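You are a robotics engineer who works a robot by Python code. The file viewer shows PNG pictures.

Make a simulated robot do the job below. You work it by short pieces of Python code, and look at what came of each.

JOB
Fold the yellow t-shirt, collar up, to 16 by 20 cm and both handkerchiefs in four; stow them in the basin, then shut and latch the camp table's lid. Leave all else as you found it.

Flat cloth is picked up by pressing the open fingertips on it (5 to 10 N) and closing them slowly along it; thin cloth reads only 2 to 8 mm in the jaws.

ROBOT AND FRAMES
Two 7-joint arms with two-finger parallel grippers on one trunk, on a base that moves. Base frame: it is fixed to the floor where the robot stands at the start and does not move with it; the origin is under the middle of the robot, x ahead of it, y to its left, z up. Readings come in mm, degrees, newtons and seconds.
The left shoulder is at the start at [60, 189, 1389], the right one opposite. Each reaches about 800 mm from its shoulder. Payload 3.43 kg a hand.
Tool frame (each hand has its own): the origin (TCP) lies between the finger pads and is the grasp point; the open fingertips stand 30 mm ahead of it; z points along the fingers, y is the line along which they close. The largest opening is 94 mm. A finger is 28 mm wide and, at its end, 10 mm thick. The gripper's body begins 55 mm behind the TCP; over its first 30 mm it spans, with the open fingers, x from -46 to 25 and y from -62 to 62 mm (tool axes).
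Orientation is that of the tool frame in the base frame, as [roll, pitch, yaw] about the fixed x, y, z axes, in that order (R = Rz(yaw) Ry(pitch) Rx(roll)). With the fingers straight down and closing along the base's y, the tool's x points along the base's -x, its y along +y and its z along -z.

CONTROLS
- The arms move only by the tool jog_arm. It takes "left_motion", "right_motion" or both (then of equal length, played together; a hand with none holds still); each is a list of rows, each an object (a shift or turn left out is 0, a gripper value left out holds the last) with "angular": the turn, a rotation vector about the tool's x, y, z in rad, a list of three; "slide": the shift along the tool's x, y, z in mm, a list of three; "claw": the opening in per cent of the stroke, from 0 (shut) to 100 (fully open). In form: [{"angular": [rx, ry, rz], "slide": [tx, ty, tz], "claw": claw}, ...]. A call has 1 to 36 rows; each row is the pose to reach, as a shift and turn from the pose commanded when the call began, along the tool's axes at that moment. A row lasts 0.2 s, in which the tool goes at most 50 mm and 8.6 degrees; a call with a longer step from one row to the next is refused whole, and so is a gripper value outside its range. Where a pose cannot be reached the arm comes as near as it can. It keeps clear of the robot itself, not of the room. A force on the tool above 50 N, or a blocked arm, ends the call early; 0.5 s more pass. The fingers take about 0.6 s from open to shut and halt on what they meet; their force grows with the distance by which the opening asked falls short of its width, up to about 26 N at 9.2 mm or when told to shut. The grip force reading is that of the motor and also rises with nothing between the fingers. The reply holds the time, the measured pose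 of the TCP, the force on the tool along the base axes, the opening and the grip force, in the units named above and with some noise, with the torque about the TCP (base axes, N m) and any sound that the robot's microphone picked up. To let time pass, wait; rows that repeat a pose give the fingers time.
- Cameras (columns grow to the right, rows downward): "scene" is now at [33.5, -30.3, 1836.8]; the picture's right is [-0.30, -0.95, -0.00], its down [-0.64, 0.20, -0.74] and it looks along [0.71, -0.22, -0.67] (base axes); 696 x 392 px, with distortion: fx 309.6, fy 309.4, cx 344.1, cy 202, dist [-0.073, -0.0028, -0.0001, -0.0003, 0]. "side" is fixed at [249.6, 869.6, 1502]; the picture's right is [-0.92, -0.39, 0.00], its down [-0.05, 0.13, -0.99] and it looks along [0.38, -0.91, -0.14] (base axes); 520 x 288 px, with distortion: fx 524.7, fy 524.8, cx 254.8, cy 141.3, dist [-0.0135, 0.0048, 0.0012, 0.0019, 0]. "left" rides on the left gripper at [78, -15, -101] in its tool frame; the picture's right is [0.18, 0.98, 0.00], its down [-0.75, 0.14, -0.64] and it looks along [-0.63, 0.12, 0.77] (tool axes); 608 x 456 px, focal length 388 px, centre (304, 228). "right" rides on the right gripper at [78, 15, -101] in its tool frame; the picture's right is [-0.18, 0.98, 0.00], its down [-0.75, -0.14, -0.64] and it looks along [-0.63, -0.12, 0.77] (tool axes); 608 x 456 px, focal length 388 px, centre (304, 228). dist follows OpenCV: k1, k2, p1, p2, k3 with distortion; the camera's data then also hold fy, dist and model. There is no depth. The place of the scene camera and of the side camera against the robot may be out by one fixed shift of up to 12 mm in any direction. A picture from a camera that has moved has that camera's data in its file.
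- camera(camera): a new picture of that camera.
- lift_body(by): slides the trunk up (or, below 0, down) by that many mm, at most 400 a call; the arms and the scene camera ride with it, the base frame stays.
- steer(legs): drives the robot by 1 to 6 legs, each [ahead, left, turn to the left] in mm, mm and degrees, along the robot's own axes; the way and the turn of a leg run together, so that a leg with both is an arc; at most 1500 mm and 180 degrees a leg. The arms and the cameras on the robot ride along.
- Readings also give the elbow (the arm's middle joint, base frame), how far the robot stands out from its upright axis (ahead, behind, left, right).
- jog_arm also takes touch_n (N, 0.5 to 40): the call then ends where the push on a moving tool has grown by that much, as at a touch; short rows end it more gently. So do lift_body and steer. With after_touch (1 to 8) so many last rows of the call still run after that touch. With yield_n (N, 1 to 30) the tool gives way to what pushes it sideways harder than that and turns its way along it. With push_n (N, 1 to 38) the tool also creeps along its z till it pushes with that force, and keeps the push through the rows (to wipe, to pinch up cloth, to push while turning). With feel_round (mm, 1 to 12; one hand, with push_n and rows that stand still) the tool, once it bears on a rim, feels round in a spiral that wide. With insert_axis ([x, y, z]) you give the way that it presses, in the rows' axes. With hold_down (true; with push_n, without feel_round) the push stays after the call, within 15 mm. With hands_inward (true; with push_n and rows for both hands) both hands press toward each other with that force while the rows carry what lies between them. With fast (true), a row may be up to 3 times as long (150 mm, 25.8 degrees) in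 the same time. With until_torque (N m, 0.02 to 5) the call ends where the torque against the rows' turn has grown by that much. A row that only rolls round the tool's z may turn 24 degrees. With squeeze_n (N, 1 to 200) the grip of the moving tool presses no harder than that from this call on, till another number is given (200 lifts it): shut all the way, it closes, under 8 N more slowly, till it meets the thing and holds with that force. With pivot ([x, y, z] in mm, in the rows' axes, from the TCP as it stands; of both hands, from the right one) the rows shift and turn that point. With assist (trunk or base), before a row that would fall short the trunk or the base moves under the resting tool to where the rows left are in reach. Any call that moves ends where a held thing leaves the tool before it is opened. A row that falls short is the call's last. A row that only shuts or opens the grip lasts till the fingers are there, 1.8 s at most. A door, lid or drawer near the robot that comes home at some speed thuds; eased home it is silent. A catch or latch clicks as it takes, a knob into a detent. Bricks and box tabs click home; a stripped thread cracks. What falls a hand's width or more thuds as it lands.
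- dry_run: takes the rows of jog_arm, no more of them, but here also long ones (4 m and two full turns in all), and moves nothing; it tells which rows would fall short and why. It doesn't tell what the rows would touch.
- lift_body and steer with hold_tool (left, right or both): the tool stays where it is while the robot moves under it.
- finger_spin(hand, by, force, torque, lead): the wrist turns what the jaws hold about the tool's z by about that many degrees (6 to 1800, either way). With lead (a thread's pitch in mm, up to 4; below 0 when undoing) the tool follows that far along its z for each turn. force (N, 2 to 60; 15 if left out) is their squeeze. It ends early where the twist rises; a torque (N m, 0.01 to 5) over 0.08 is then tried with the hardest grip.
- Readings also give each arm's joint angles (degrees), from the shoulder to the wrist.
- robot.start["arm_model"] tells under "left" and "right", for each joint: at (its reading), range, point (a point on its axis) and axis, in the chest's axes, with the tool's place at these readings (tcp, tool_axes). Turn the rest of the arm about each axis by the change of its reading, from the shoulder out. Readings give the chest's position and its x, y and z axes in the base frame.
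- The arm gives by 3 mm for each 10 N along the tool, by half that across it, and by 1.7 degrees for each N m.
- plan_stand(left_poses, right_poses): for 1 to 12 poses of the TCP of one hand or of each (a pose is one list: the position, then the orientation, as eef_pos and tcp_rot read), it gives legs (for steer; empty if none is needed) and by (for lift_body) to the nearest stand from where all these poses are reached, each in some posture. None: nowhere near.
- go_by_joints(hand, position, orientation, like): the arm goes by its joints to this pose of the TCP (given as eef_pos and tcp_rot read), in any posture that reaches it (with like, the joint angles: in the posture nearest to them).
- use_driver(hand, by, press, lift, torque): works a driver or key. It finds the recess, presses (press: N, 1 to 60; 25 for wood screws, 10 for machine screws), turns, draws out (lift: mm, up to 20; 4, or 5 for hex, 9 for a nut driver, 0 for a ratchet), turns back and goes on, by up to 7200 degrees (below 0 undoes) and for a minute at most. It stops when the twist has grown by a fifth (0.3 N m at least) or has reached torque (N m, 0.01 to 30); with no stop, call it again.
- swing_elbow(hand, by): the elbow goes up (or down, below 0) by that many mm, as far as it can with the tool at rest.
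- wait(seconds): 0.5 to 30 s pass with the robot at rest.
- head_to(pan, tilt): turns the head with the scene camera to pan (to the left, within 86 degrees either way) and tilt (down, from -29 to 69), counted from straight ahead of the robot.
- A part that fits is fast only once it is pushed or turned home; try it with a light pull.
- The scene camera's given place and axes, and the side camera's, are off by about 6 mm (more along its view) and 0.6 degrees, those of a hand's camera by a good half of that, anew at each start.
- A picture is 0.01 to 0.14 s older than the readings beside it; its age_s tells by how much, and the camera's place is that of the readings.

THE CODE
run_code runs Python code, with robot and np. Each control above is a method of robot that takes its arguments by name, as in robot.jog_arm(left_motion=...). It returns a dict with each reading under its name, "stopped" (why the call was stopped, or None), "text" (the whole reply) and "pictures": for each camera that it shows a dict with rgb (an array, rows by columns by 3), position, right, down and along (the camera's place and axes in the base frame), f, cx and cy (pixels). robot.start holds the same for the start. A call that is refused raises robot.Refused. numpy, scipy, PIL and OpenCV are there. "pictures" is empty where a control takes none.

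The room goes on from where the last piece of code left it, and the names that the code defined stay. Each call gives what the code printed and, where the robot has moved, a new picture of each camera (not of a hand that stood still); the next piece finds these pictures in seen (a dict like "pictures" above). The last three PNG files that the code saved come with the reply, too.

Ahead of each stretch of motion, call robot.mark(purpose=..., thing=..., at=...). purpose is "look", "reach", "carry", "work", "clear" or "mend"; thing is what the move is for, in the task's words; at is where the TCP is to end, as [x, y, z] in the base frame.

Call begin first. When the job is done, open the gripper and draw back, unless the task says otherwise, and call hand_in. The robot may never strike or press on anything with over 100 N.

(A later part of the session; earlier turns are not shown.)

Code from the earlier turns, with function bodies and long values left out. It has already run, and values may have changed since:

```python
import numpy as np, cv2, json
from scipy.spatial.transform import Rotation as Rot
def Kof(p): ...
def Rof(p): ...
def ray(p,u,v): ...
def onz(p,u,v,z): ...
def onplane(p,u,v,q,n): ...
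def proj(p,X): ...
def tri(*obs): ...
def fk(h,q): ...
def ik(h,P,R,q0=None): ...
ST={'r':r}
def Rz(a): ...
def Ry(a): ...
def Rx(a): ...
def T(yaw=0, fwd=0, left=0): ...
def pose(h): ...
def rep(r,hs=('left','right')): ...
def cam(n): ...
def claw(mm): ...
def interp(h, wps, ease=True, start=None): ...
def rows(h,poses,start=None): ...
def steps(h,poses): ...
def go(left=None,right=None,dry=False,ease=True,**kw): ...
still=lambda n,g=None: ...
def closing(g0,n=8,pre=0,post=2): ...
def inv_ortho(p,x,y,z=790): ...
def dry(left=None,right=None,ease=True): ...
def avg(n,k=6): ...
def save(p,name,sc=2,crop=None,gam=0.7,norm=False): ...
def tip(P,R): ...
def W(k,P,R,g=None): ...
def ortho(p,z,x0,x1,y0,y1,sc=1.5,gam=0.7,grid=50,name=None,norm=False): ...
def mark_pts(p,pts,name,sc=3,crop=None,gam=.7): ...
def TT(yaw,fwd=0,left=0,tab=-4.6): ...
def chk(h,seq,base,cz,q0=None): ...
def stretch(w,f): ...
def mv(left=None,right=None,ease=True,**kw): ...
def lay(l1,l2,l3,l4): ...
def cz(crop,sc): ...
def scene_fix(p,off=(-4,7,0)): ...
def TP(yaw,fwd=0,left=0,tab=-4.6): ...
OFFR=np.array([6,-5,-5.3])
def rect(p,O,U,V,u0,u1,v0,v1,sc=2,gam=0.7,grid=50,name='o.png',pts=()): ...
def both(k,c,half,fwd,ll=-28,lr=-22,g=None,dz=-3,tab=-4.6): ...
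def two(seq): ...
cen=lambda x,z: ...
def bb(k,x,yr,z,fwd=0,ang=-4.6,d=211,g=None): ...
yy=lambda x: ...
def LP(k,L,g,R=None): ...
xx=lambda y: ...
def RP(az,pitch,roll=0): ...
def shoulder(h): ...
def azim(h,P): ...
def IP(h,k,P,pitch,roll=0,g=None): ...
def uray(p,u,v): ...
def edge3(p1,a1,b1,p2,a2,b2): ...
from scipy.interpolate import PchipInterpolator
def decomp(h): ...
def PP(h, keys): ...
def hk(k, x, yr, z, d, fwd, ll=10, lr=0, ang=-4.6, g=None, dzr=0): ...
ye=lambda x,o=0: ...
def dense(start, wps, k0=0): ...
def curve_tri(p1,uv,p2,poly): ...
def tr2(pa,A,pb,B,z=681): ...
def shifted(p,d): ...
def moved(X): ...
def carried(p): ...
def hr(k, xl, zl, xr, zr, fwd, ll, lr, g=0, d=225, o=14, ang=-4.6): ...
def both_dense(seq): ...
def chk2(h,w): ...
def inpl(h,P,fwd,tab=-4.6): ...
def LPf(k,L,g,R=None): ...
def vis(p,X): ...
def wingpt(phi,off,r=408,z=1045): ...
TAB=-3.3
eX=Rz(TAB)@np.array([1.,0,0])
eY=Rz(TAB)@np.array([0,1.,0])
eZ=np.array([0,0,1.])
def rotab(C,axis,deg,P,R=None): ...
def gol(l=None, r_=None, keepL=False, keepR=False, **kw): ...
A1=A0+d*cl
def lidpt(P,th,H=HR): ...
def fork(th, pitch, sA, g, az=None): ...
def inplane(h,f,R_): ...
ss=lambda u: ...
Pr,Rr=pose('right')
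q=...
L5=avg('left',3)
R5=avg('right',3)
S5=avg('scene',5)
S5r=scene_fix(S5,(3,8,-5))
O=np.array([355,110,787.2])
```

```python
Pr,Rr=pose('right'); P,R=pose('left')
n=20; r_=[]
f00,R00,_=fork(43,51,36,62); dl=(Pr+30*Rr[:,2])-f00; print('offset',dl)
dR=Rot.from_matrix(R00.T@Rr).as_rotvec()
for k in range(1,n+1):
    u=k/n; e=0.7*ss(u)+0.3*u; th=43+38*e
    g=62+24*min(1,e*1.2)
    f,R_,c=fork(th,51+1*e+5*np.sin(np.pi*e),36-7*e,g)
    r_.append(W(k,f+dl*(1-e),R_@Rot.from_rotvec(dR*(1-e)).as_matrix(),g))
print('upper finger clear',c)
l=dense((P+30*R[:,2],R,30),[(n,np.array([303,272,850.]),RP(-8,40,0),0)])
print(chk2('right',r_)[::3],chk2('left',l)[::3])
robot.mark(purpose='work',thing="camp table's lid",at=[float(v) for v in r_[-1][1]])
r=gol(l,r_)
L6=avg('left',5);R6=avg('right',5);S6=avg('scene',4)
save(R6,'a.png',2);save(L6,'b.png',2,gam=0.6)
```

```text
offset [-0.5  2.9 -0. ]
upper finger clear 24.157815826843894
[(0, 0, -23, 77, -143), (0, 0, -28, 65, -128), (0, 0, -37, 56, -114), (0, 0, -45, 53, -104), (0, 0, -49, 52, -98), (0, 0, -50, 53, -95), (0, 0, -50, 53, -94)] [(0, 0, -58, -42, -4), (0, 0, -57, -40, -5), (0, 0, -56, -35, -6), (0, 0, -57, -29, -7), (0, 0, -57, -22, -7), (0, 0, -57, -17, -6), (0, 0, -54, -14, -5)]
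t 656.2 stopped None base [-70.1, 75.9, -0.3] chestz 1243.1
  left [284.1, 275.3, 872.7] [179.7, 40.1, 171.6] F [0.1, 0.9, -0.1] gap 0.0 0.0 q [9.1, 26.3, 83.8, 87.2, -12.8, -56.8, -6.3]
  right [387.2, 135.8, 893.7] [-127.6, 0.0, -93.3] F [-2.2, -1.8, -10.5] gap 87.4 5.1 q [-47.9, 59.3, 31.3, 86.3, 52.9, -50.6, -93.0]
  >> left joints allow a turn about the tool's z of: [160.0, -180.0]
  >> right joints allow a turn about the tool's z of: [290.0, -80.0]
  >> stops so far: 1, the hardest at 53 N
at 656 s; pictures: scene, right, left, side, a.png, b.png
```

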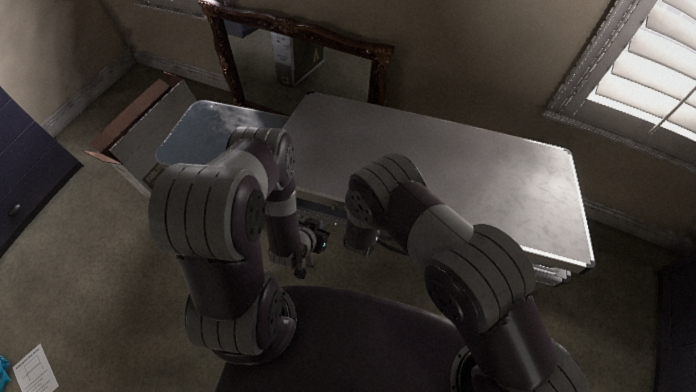

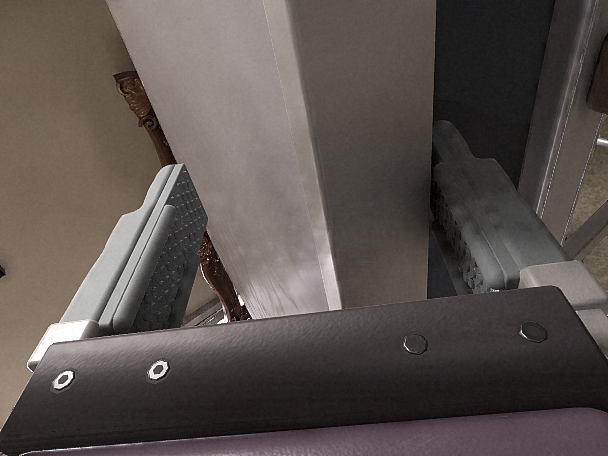

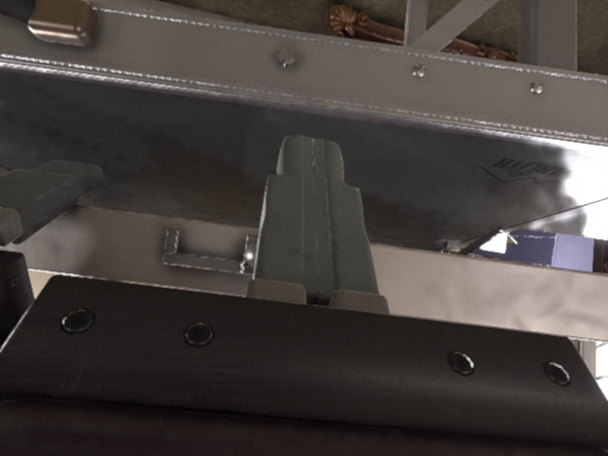

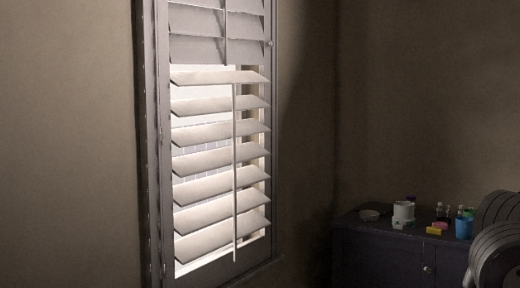

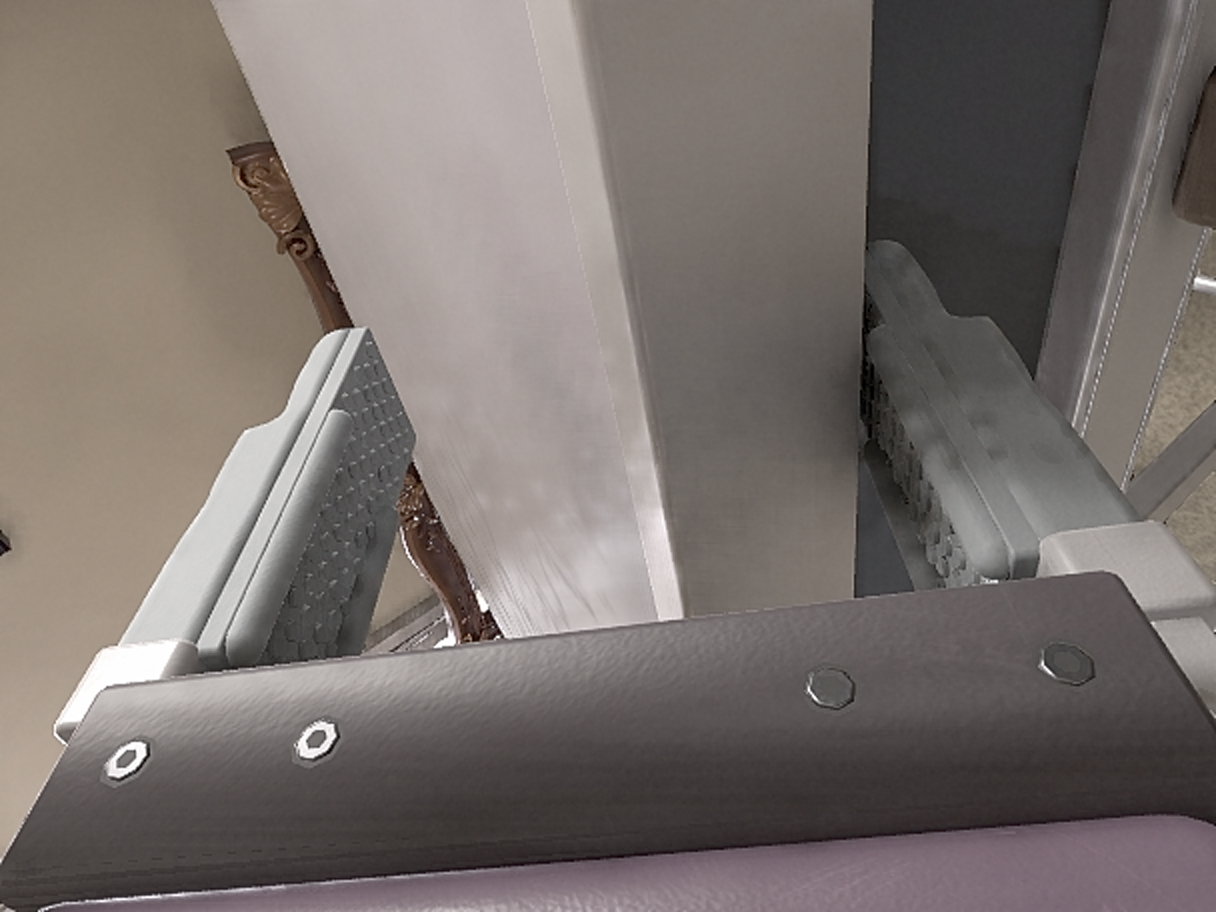

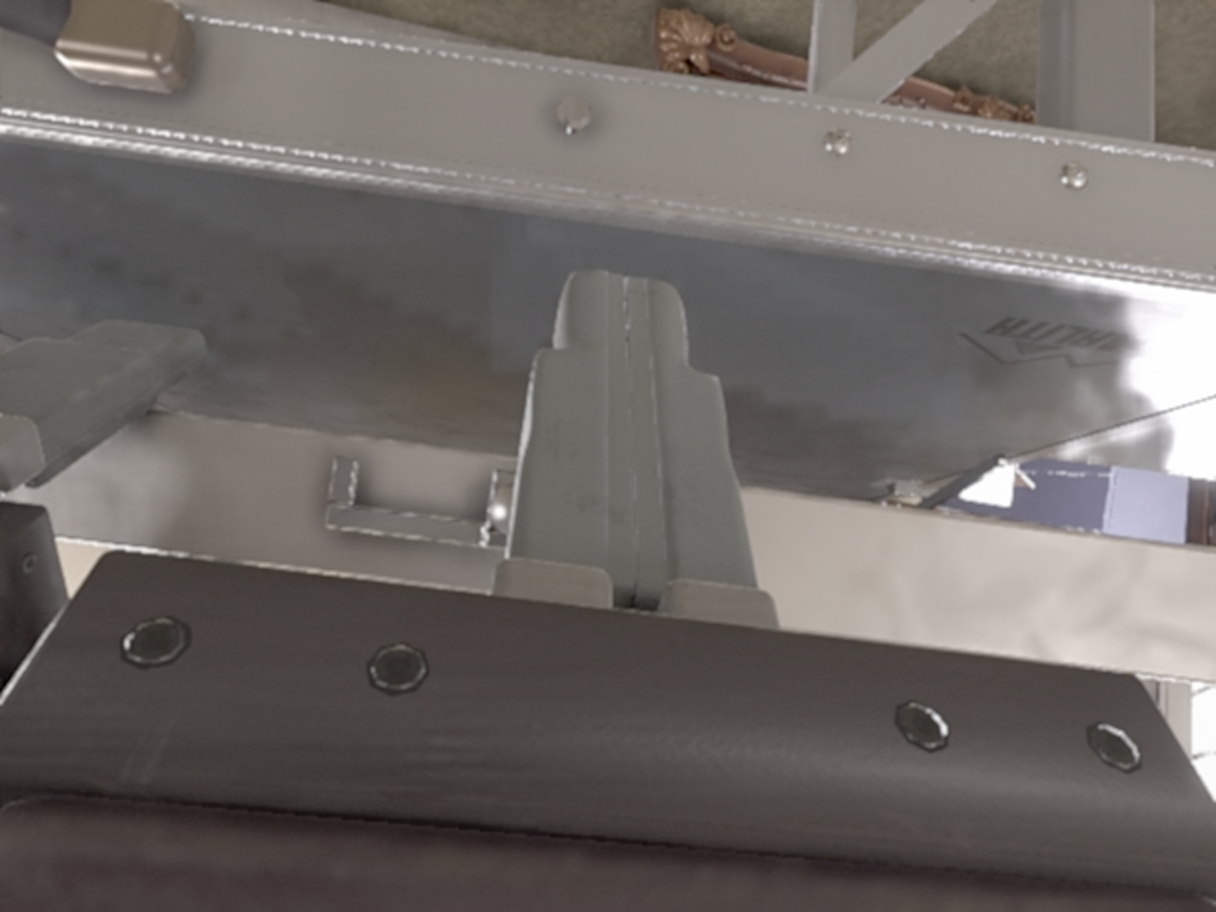

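```python
def p2(u,v): return (u+.5)/2-.5,(v+.5)/2-.5
def lineplane(p,a,b):
    o=np.array(p['position'],float); d1=uray(p,*p2(*a)); d2=uray(p,*p2(*b)); n=np.cross(d1,d2); n/=np.linalg.norm(n); return n,n@o
def atz(pl,y,z):
    n,d=pl; return (d-n[1]*y-n[2]*z)/n[0]
def cross2(p1,p2_,y):
    A=np.array([[p1[0][0],p1[0][2]],[p2_[0][0],p2_[0][2]]]); b=np.array([p1[1]-p1[0][1]*y,p2_[1]-p2_[0][1]*y]); return np.linalg.solve(A,b)
L6r=shifted(L6,np.array(OFFR))
ln={'rim_in':(((1108,0),(1040,370)),((0,140),(1216,295))),'rim_out':(((1195,0),(1078,425)),((0,110),(1216,278))),'face_bot':(((1208,230),(1130,480)),((190,18),(1216,160))),'A':(((873,0),(855,597)),((160,412),(1216,548))),'B':(((575,0),(683,617)),((60,540),(1216,680)))}
for k,(a,b) in ln.items():
    pr=lineplane(R6,*a); pl=lineplane(L6r,*b)
    d=np.cross(pr[0],pl[0]); d/=d[1]
    print(k,'x,z at y=135',cross2(pr,pl,135),'dir',np.round(d,3)*100,'| right only z=787.2:',[round(atz(pr,y,787.2),1) for y in(100,135,250)],'left only',[round(atz(pl,y,787.2),1) for y in(135,250,380)])
Pr,Rr=pose('right'); g=ST['r']['right_finger_gap']
a_=Rr[:,2]; c_=Rr[:,1]*np.sign(Rr[2,1]); tl=Pr+30*a_-g/2*c_
print('lower tip',tl,a_,c_,'model A',lidpt(A1,81))
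pr=lineplane(R6,*ln['A'][0]); s=-(pr[1]-pr[0]@tl)/(pr[0]@a_); print('s from right cam',s,tl-s*a_)
print(R6['position'],L6r['position'])
mark_pts(L6r,[tl+14*Rr[:,0],tl-14*Rr[:,0],tl-10*c_+14*Rr[:,0],tl-10*c_-14*Rr[:,0]],'a.png',sc=5,crop=(0,0,200,280))
mark_pts(R6,[tl+14*Rr[:,0],tl-14*Rr[:,0],tl-10*c_+14*Rr[:,0],tl-10*c_-14*Rr[:,0],tl-s*a_+14*Rr[:,0]],'b.png',sc=5,crop=(400,0,608,280))
```

```text
rim_in x,z at y=135 [371.3 783.5] dir [  4.3 100.    0.3] | right only z=787.2: [np.float64(368.1), np.float64(369.6), np.float64(374.7)] left only [np.float64(364.2), np.float64(369.8), np.float64(376.1)]
rim_out x,z at y=135 [359.4 781.3] dir [  7.6 100.   -0.5] | right only z=787.2: [np.float64(354.6), np.float64(357.2), np.float64(365.7)] left only [np.float64(348.8), np.float64(356.5), np.float64(365.3)]
face_bot x,z at y=135 [357.4 746.6] dir [  4.7 100.    0.7] | right only z=787.2: [np.float64(343.3), np.float64(345.0), np.float64(350.7)] left only [np.float64(302.2), np.float64(308.8), np.float64(316.2)]
A x,z at y=135 [364.  858.4] dir [  5.7 100.    0.8] | right only z=787.2: [np.float64(416.8), np.float64(419.0), np.float64(426.3)] left only [np.float64(794.7), np.float64(807.1), np.float64(821.1)]
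B x,z at y=135 [373.1 894.7] dir [  7.7 100.    0.7] | right only z=787.2: [np.float64(530.5), np.float64(533.5), np.float64(543.6)] left only [np.float64(-12012.4), np.float64(-12094.5), np.float64(-12187.4)]
lower tip [384.3 136.  840.8] [ 0.8 -0.  -0.6] [ 0.6 -0.   0.8] model A [361.2 136.9 861.6]
s from right cam 20.432924949883912 [368.1 136.9 853.2]
[293.6  63.3 943.8] [165.  273.6 893.8]
at 656 s; pictures: a.png, b.png
```

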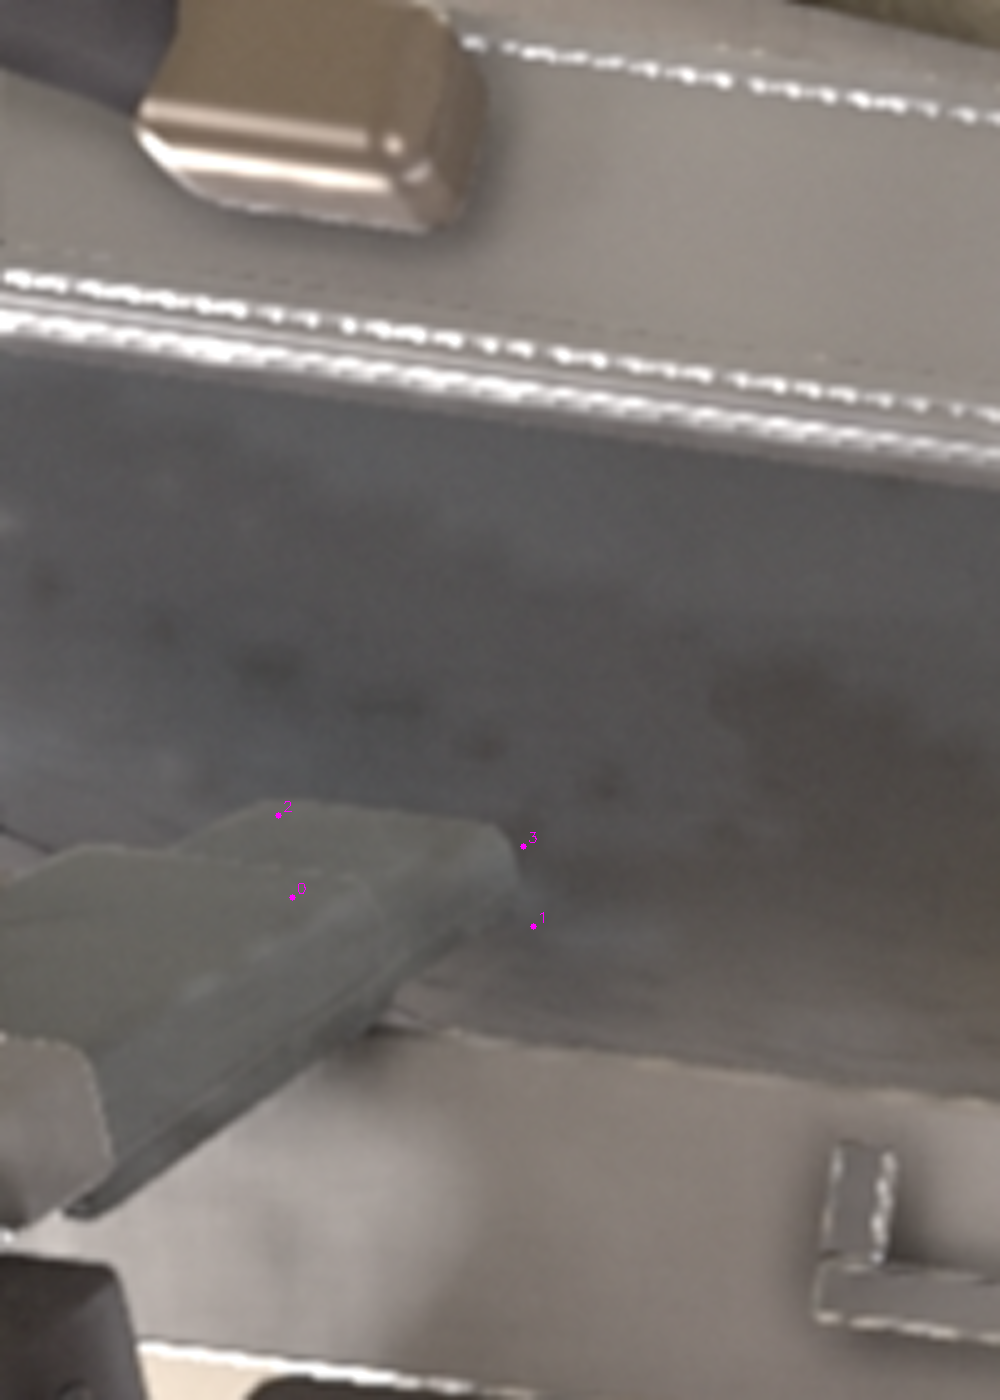

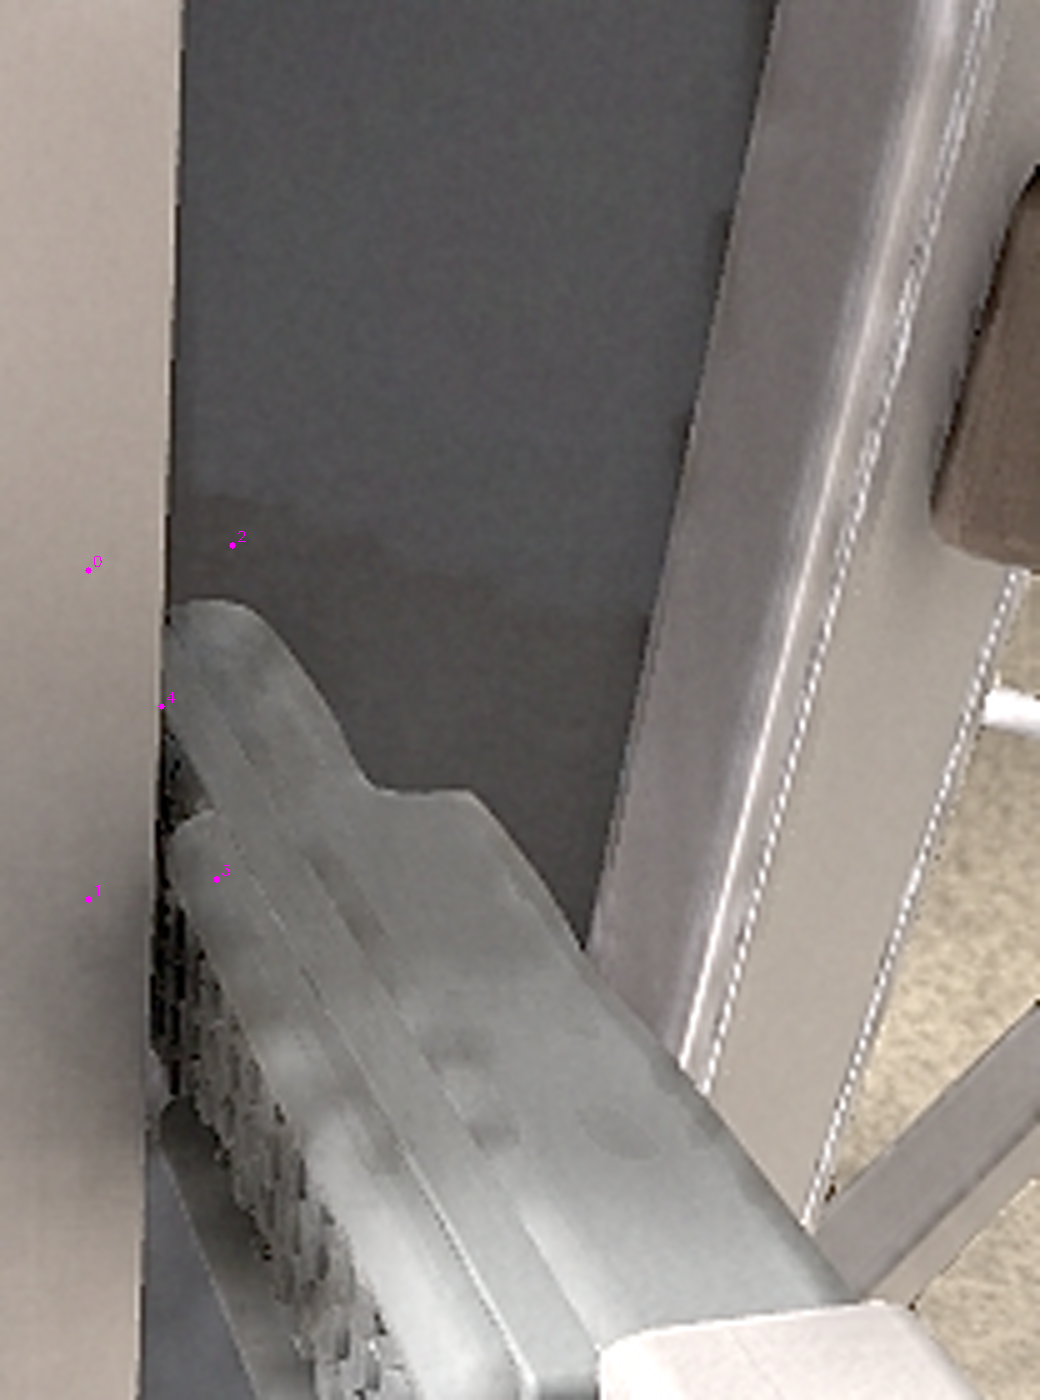

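```python
def lowtip():
    Pr,Rr=pose('right'); g=ST['r']['right_finger_gap']; c=Rr[:,1]*np.sign(Rr[2,1]); return Pr+30*Rr[:,2]-g/2*c, np.degrees(np.arccos(-Rr[2,2])), g
def wedge(keys):
    t0,p0,g=lowtip(); ks=[0]+[k[0] for k in keys]
    V=np.array([[t0[0],t0[2],p0]]+[k[1:] for k in keys],float)
    I=PchipInterpolator(np.r_[-1,ks,ks[-1]+1],np.vstack([V[0],V,V[-1]])); out=[]
    for k in range(1,ks[-1]+1):
        x,z,p=I(k); R_=RP(TAB,p,-90); c=R_[:,1]*np.sign(R_[2,1])
        t=t0+eX*(x-t0[0])/eX[0]; t[2]=z
        out.append(W(k,t+g/2*c,R_,None))
    return out
r_=wedge([(8,378.5,802,50),(13,370,797,46)])
print(chk2('right',r_)[::3])
robot.mark(purpose='work',thing="camp table's lid",at=[float(v) for v in r_[-1][1]])
r=gol(None,r_,touch_n=14)
print(lowtip())
L7=avg('left',5);R7=avg('right',5)
save(R7,'a.png',5,crop=(380,40,608,300));save(L7,'b.png',4,crop=(0,0,330,200),gam=0.6)
```

```text
[(0, 0, -50, 53, -94), (0, 0, -49, 53, -94), (0, 0, -48, 53, -94), (0, 0, -46, 53, -94), (0, 0, -43, 53, -95)]
t 659.3 stopped None base [-70.1, 75.9, -0.3] chestz 1243.1
  right [376.9, 136.7, 848.3] [-134.4, -0.1, -93.5] F [-4.2, 0.8, -11.8] gap 87.7 5.4 q [-47.2, 65.3, 30.0, 81.7, 53.0, -43.8, -93.4]
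  >> right joints allow a turn about the tool's z of: [300.0, -80.0]
  >> stops so far: 1, the hardest at 53 N
(array([367.7, 137.2, 796. ]), np.float64(45.600085457549866), 87.7)
at 659 s; pictures: scene, right, side, a.png, b.png
```

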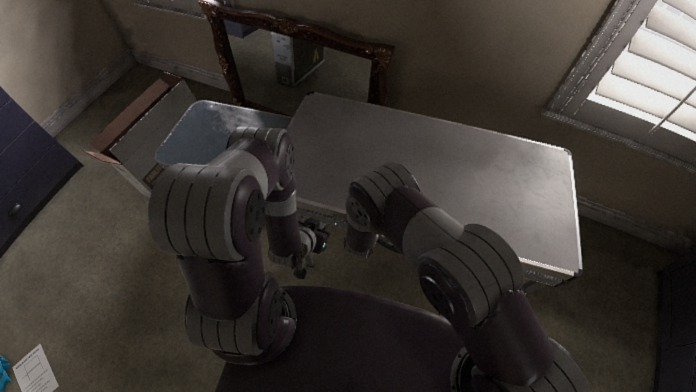

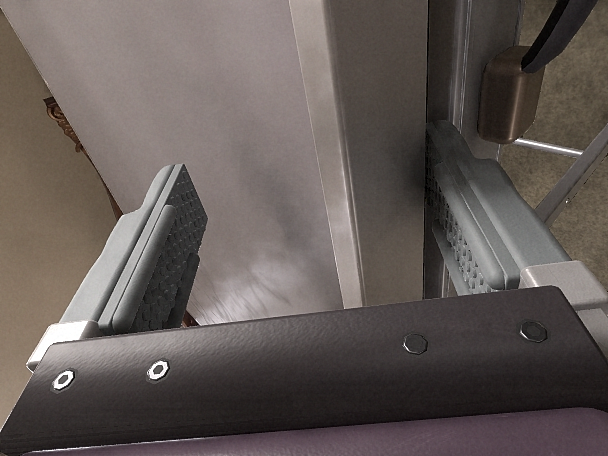

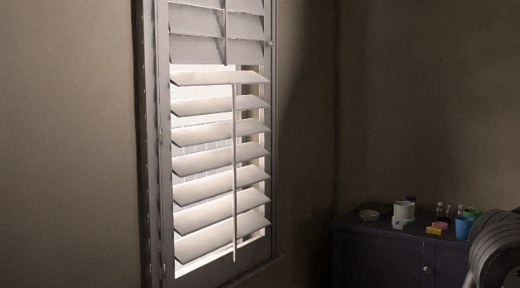

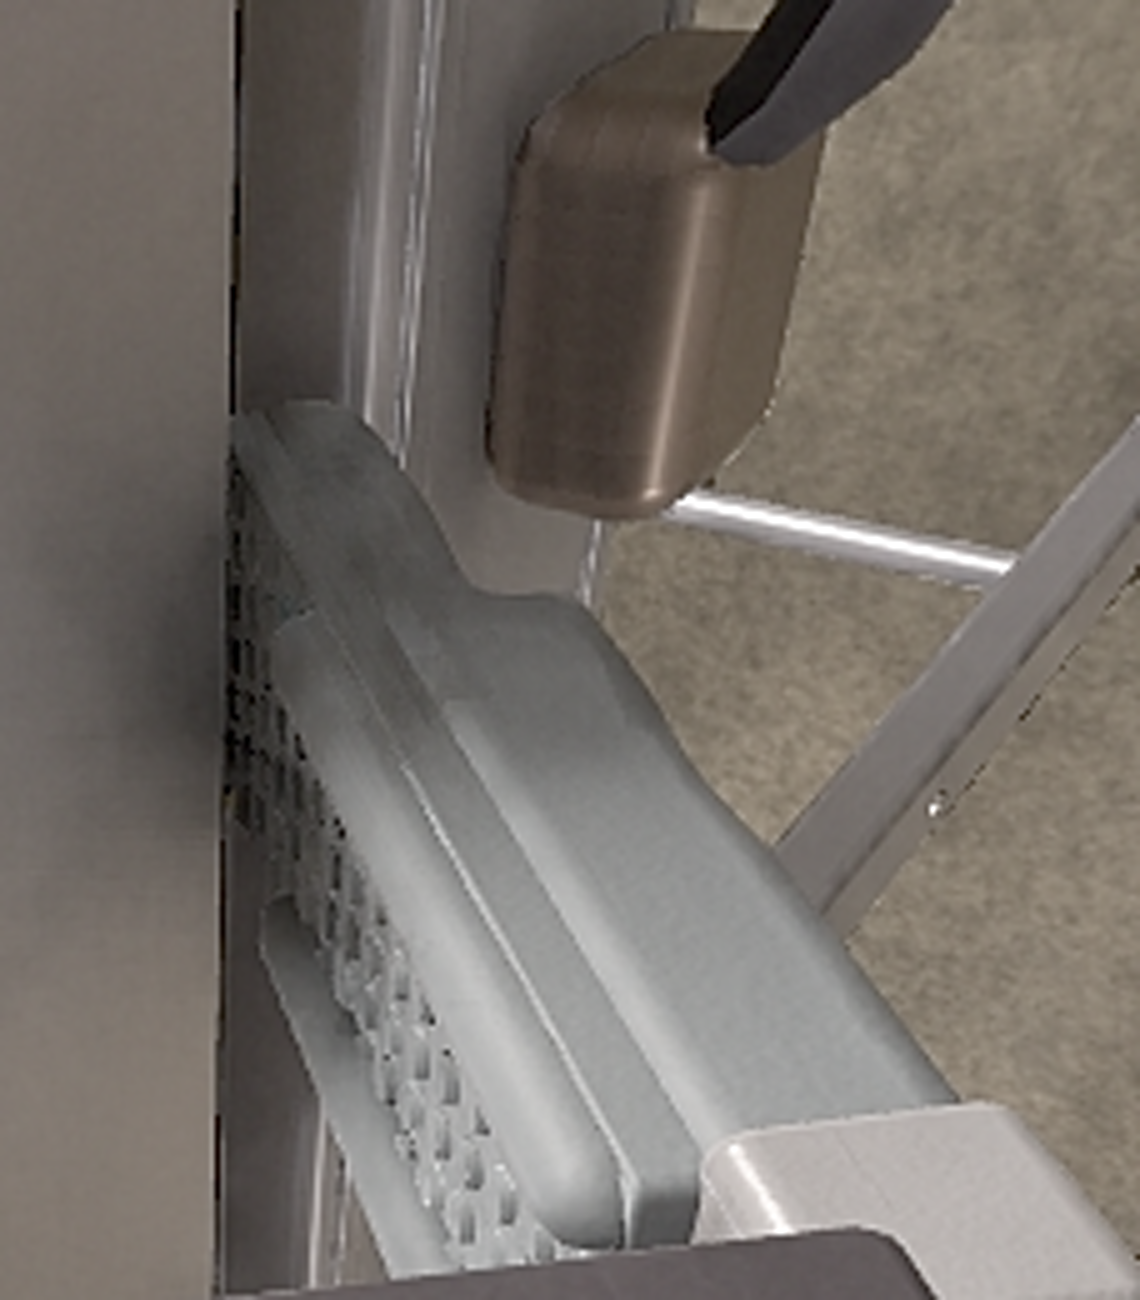

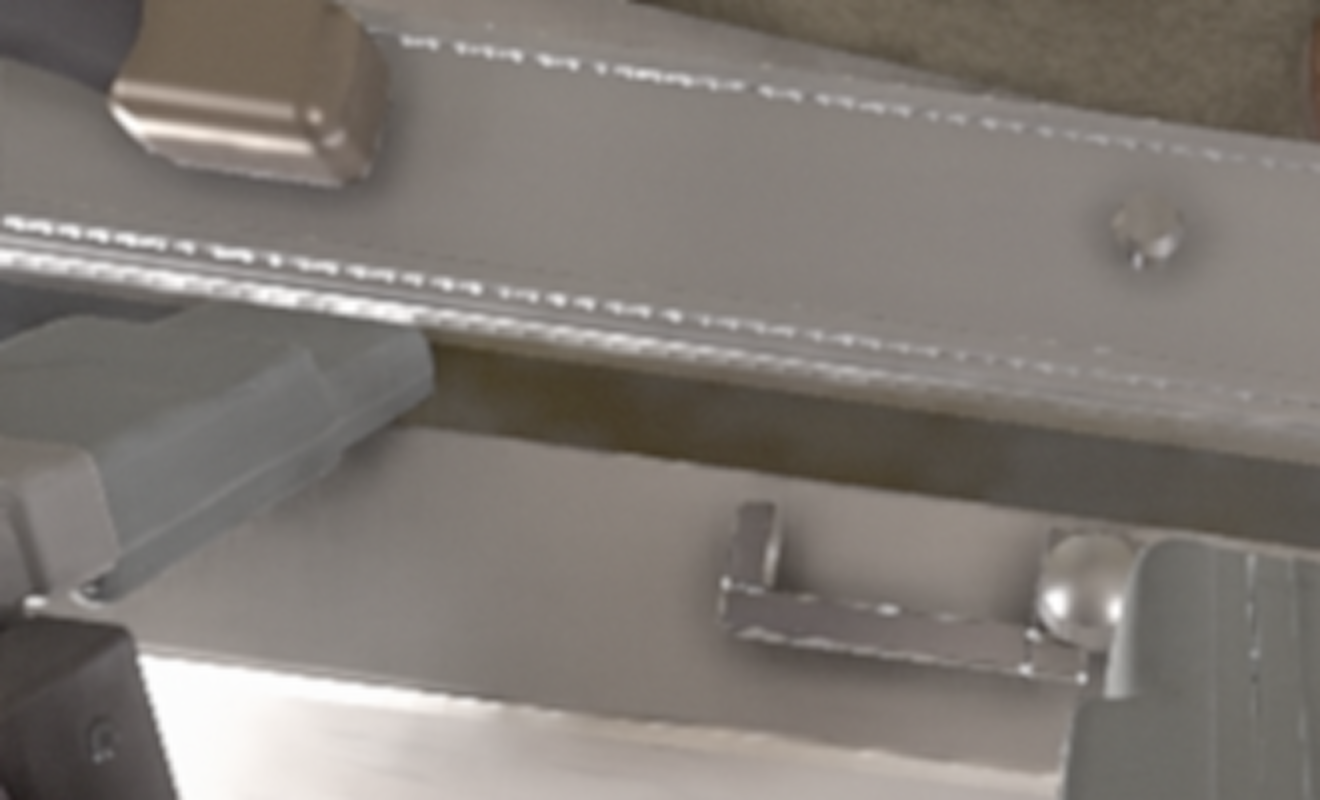

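```python
r_=wedge([(4,364,791.8,43),(9,360,787.8,42),(13,356,785.5,42),(16,349,788,42)])
r=gol(None,r_,touch_n=22)
print(lowtip())
L8=avg('left',6);R8=avg('right',5);S8=avg('scene',5)
save(R8,'a.png',5,crop=(380,40,608,300));save(L8,'b.png',4,crop=(0,0,330,200),gam=0.6);save(L8,'c.png',4,crop=(300,20,608,220),gam=0.6)
```

```text
t 663.6 stopped None base [-70.1, 75.9, -0.3] chestz 1243.1
  right [363.0, 136.1, 843.1] [-138.0, 0.1, -93.3] F [0.6, -0.1, 0.3] gap 85.6 0.1 q [-47.6, 64.3, 30.4, 83.1, 52.6, -40.7, -92.4]
  >> right joints allow a turn about the tool's z of: [300.0, -80.0]
  >> stops so far: 1, the hardest at 53 N
(array([351.3, 136.9, 792.2]), np.float64(42.00009691910984), 85.6)
at 664 s; pictures: scene, right, side, a.png, b.png, c.png
```

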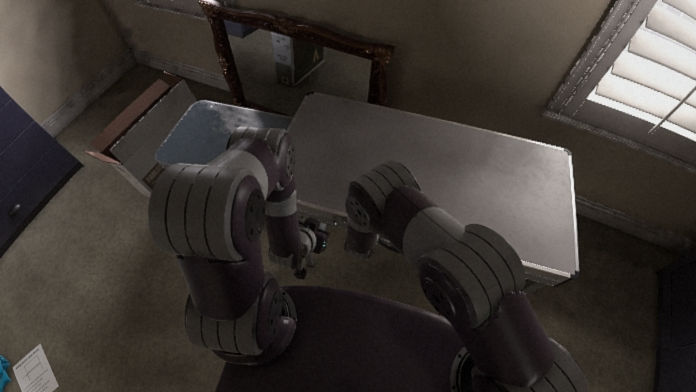

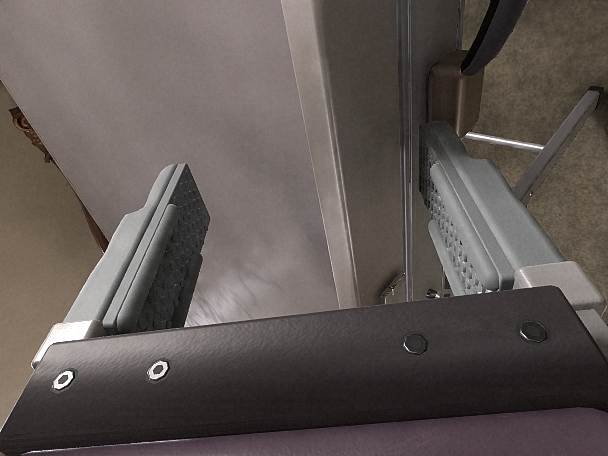

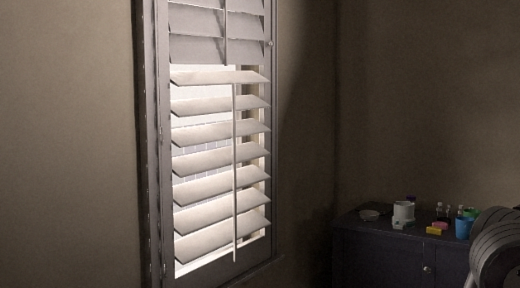

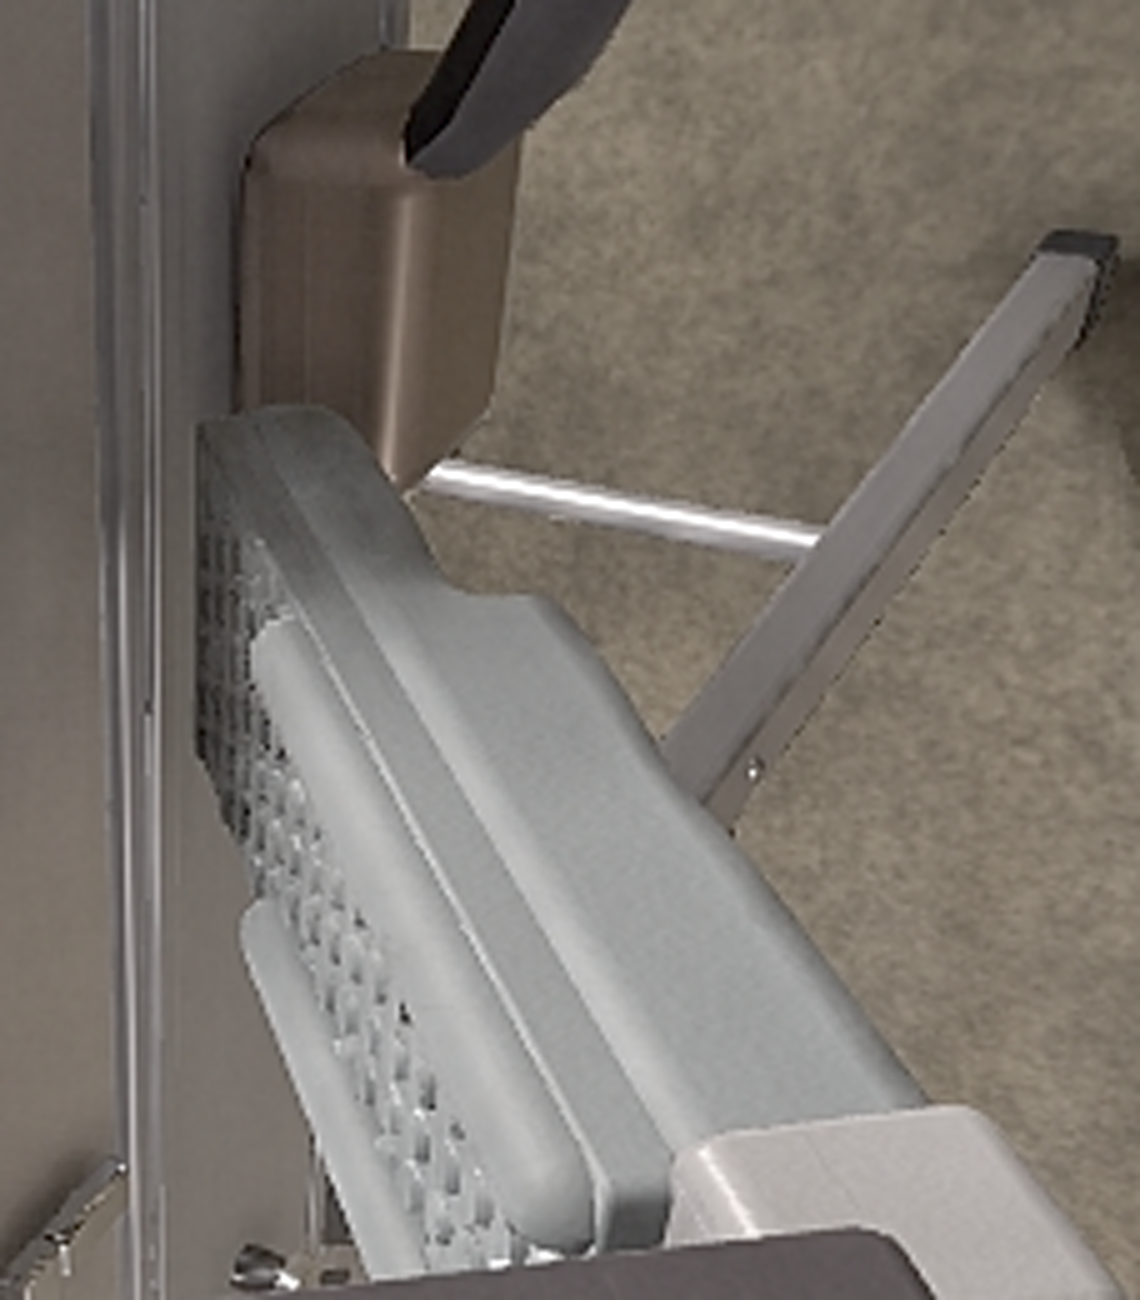

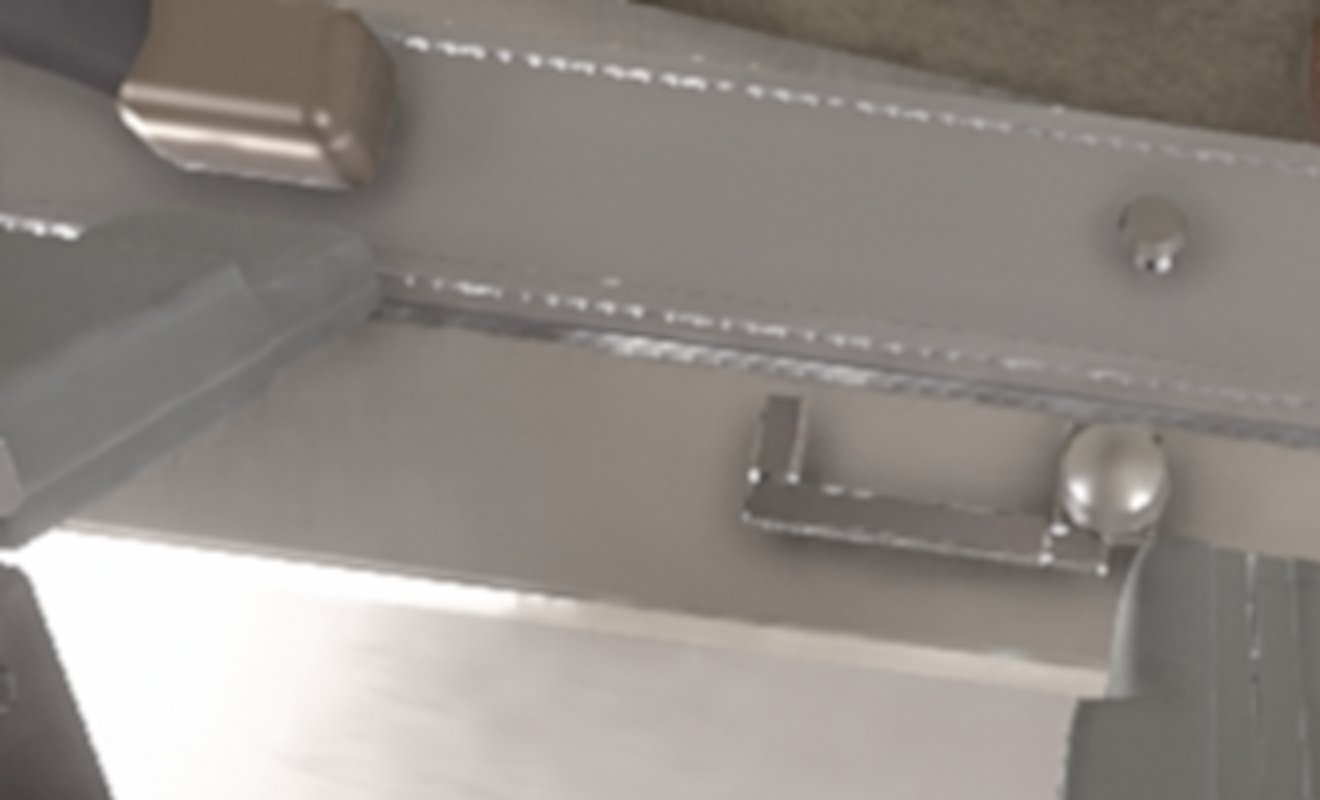

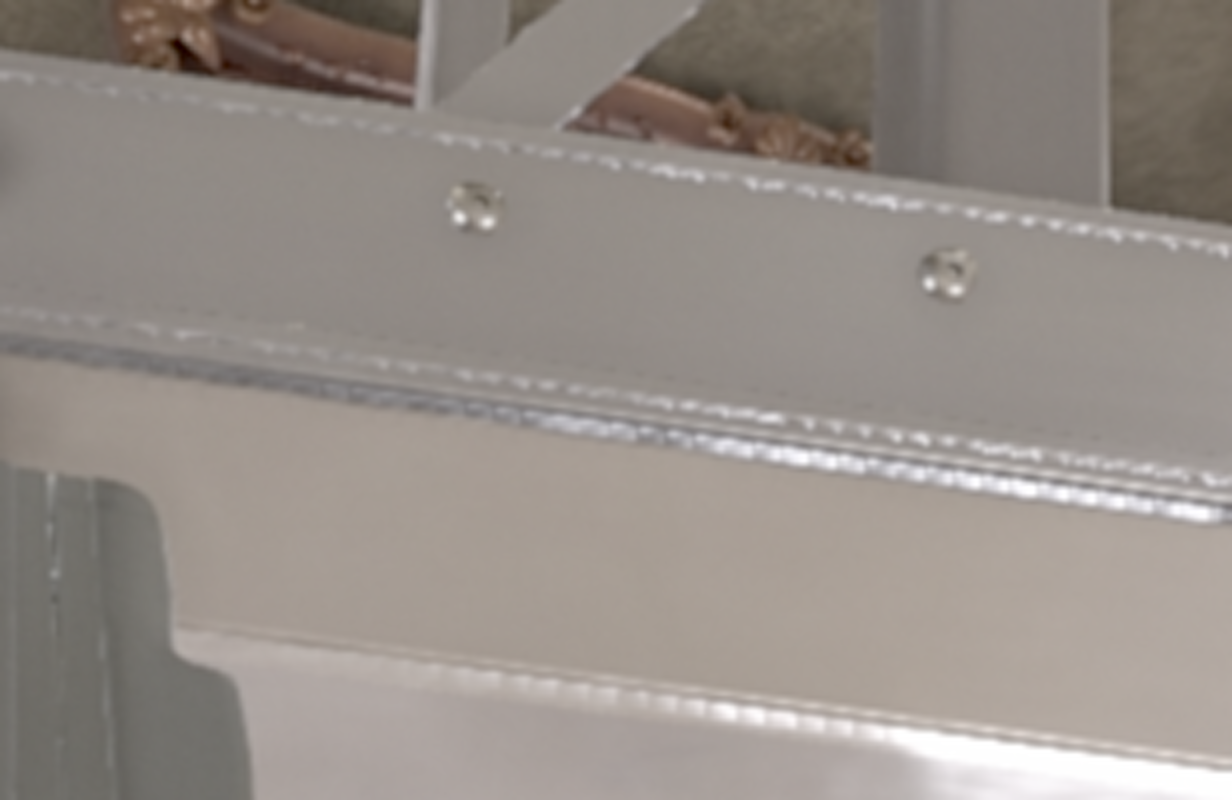

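```python
OL=np.array([352.5,140,790.])
rect(L8,OL-5*eX,-eY,-eZ,-140,-20,-50,55,sc=9,gam=0.7,grid=10,name='a.png')
save(R8,'b.png',14,crop=(365,255,465,315),gam=0.6)
print(L8['position'])
save(S8,'c.png',4,crop=(380,130,620,320),gam=0.7)
```

```text
[158.1 278.4 899.3]
at 664 s; pictures: a.png, b.png, c.png
```

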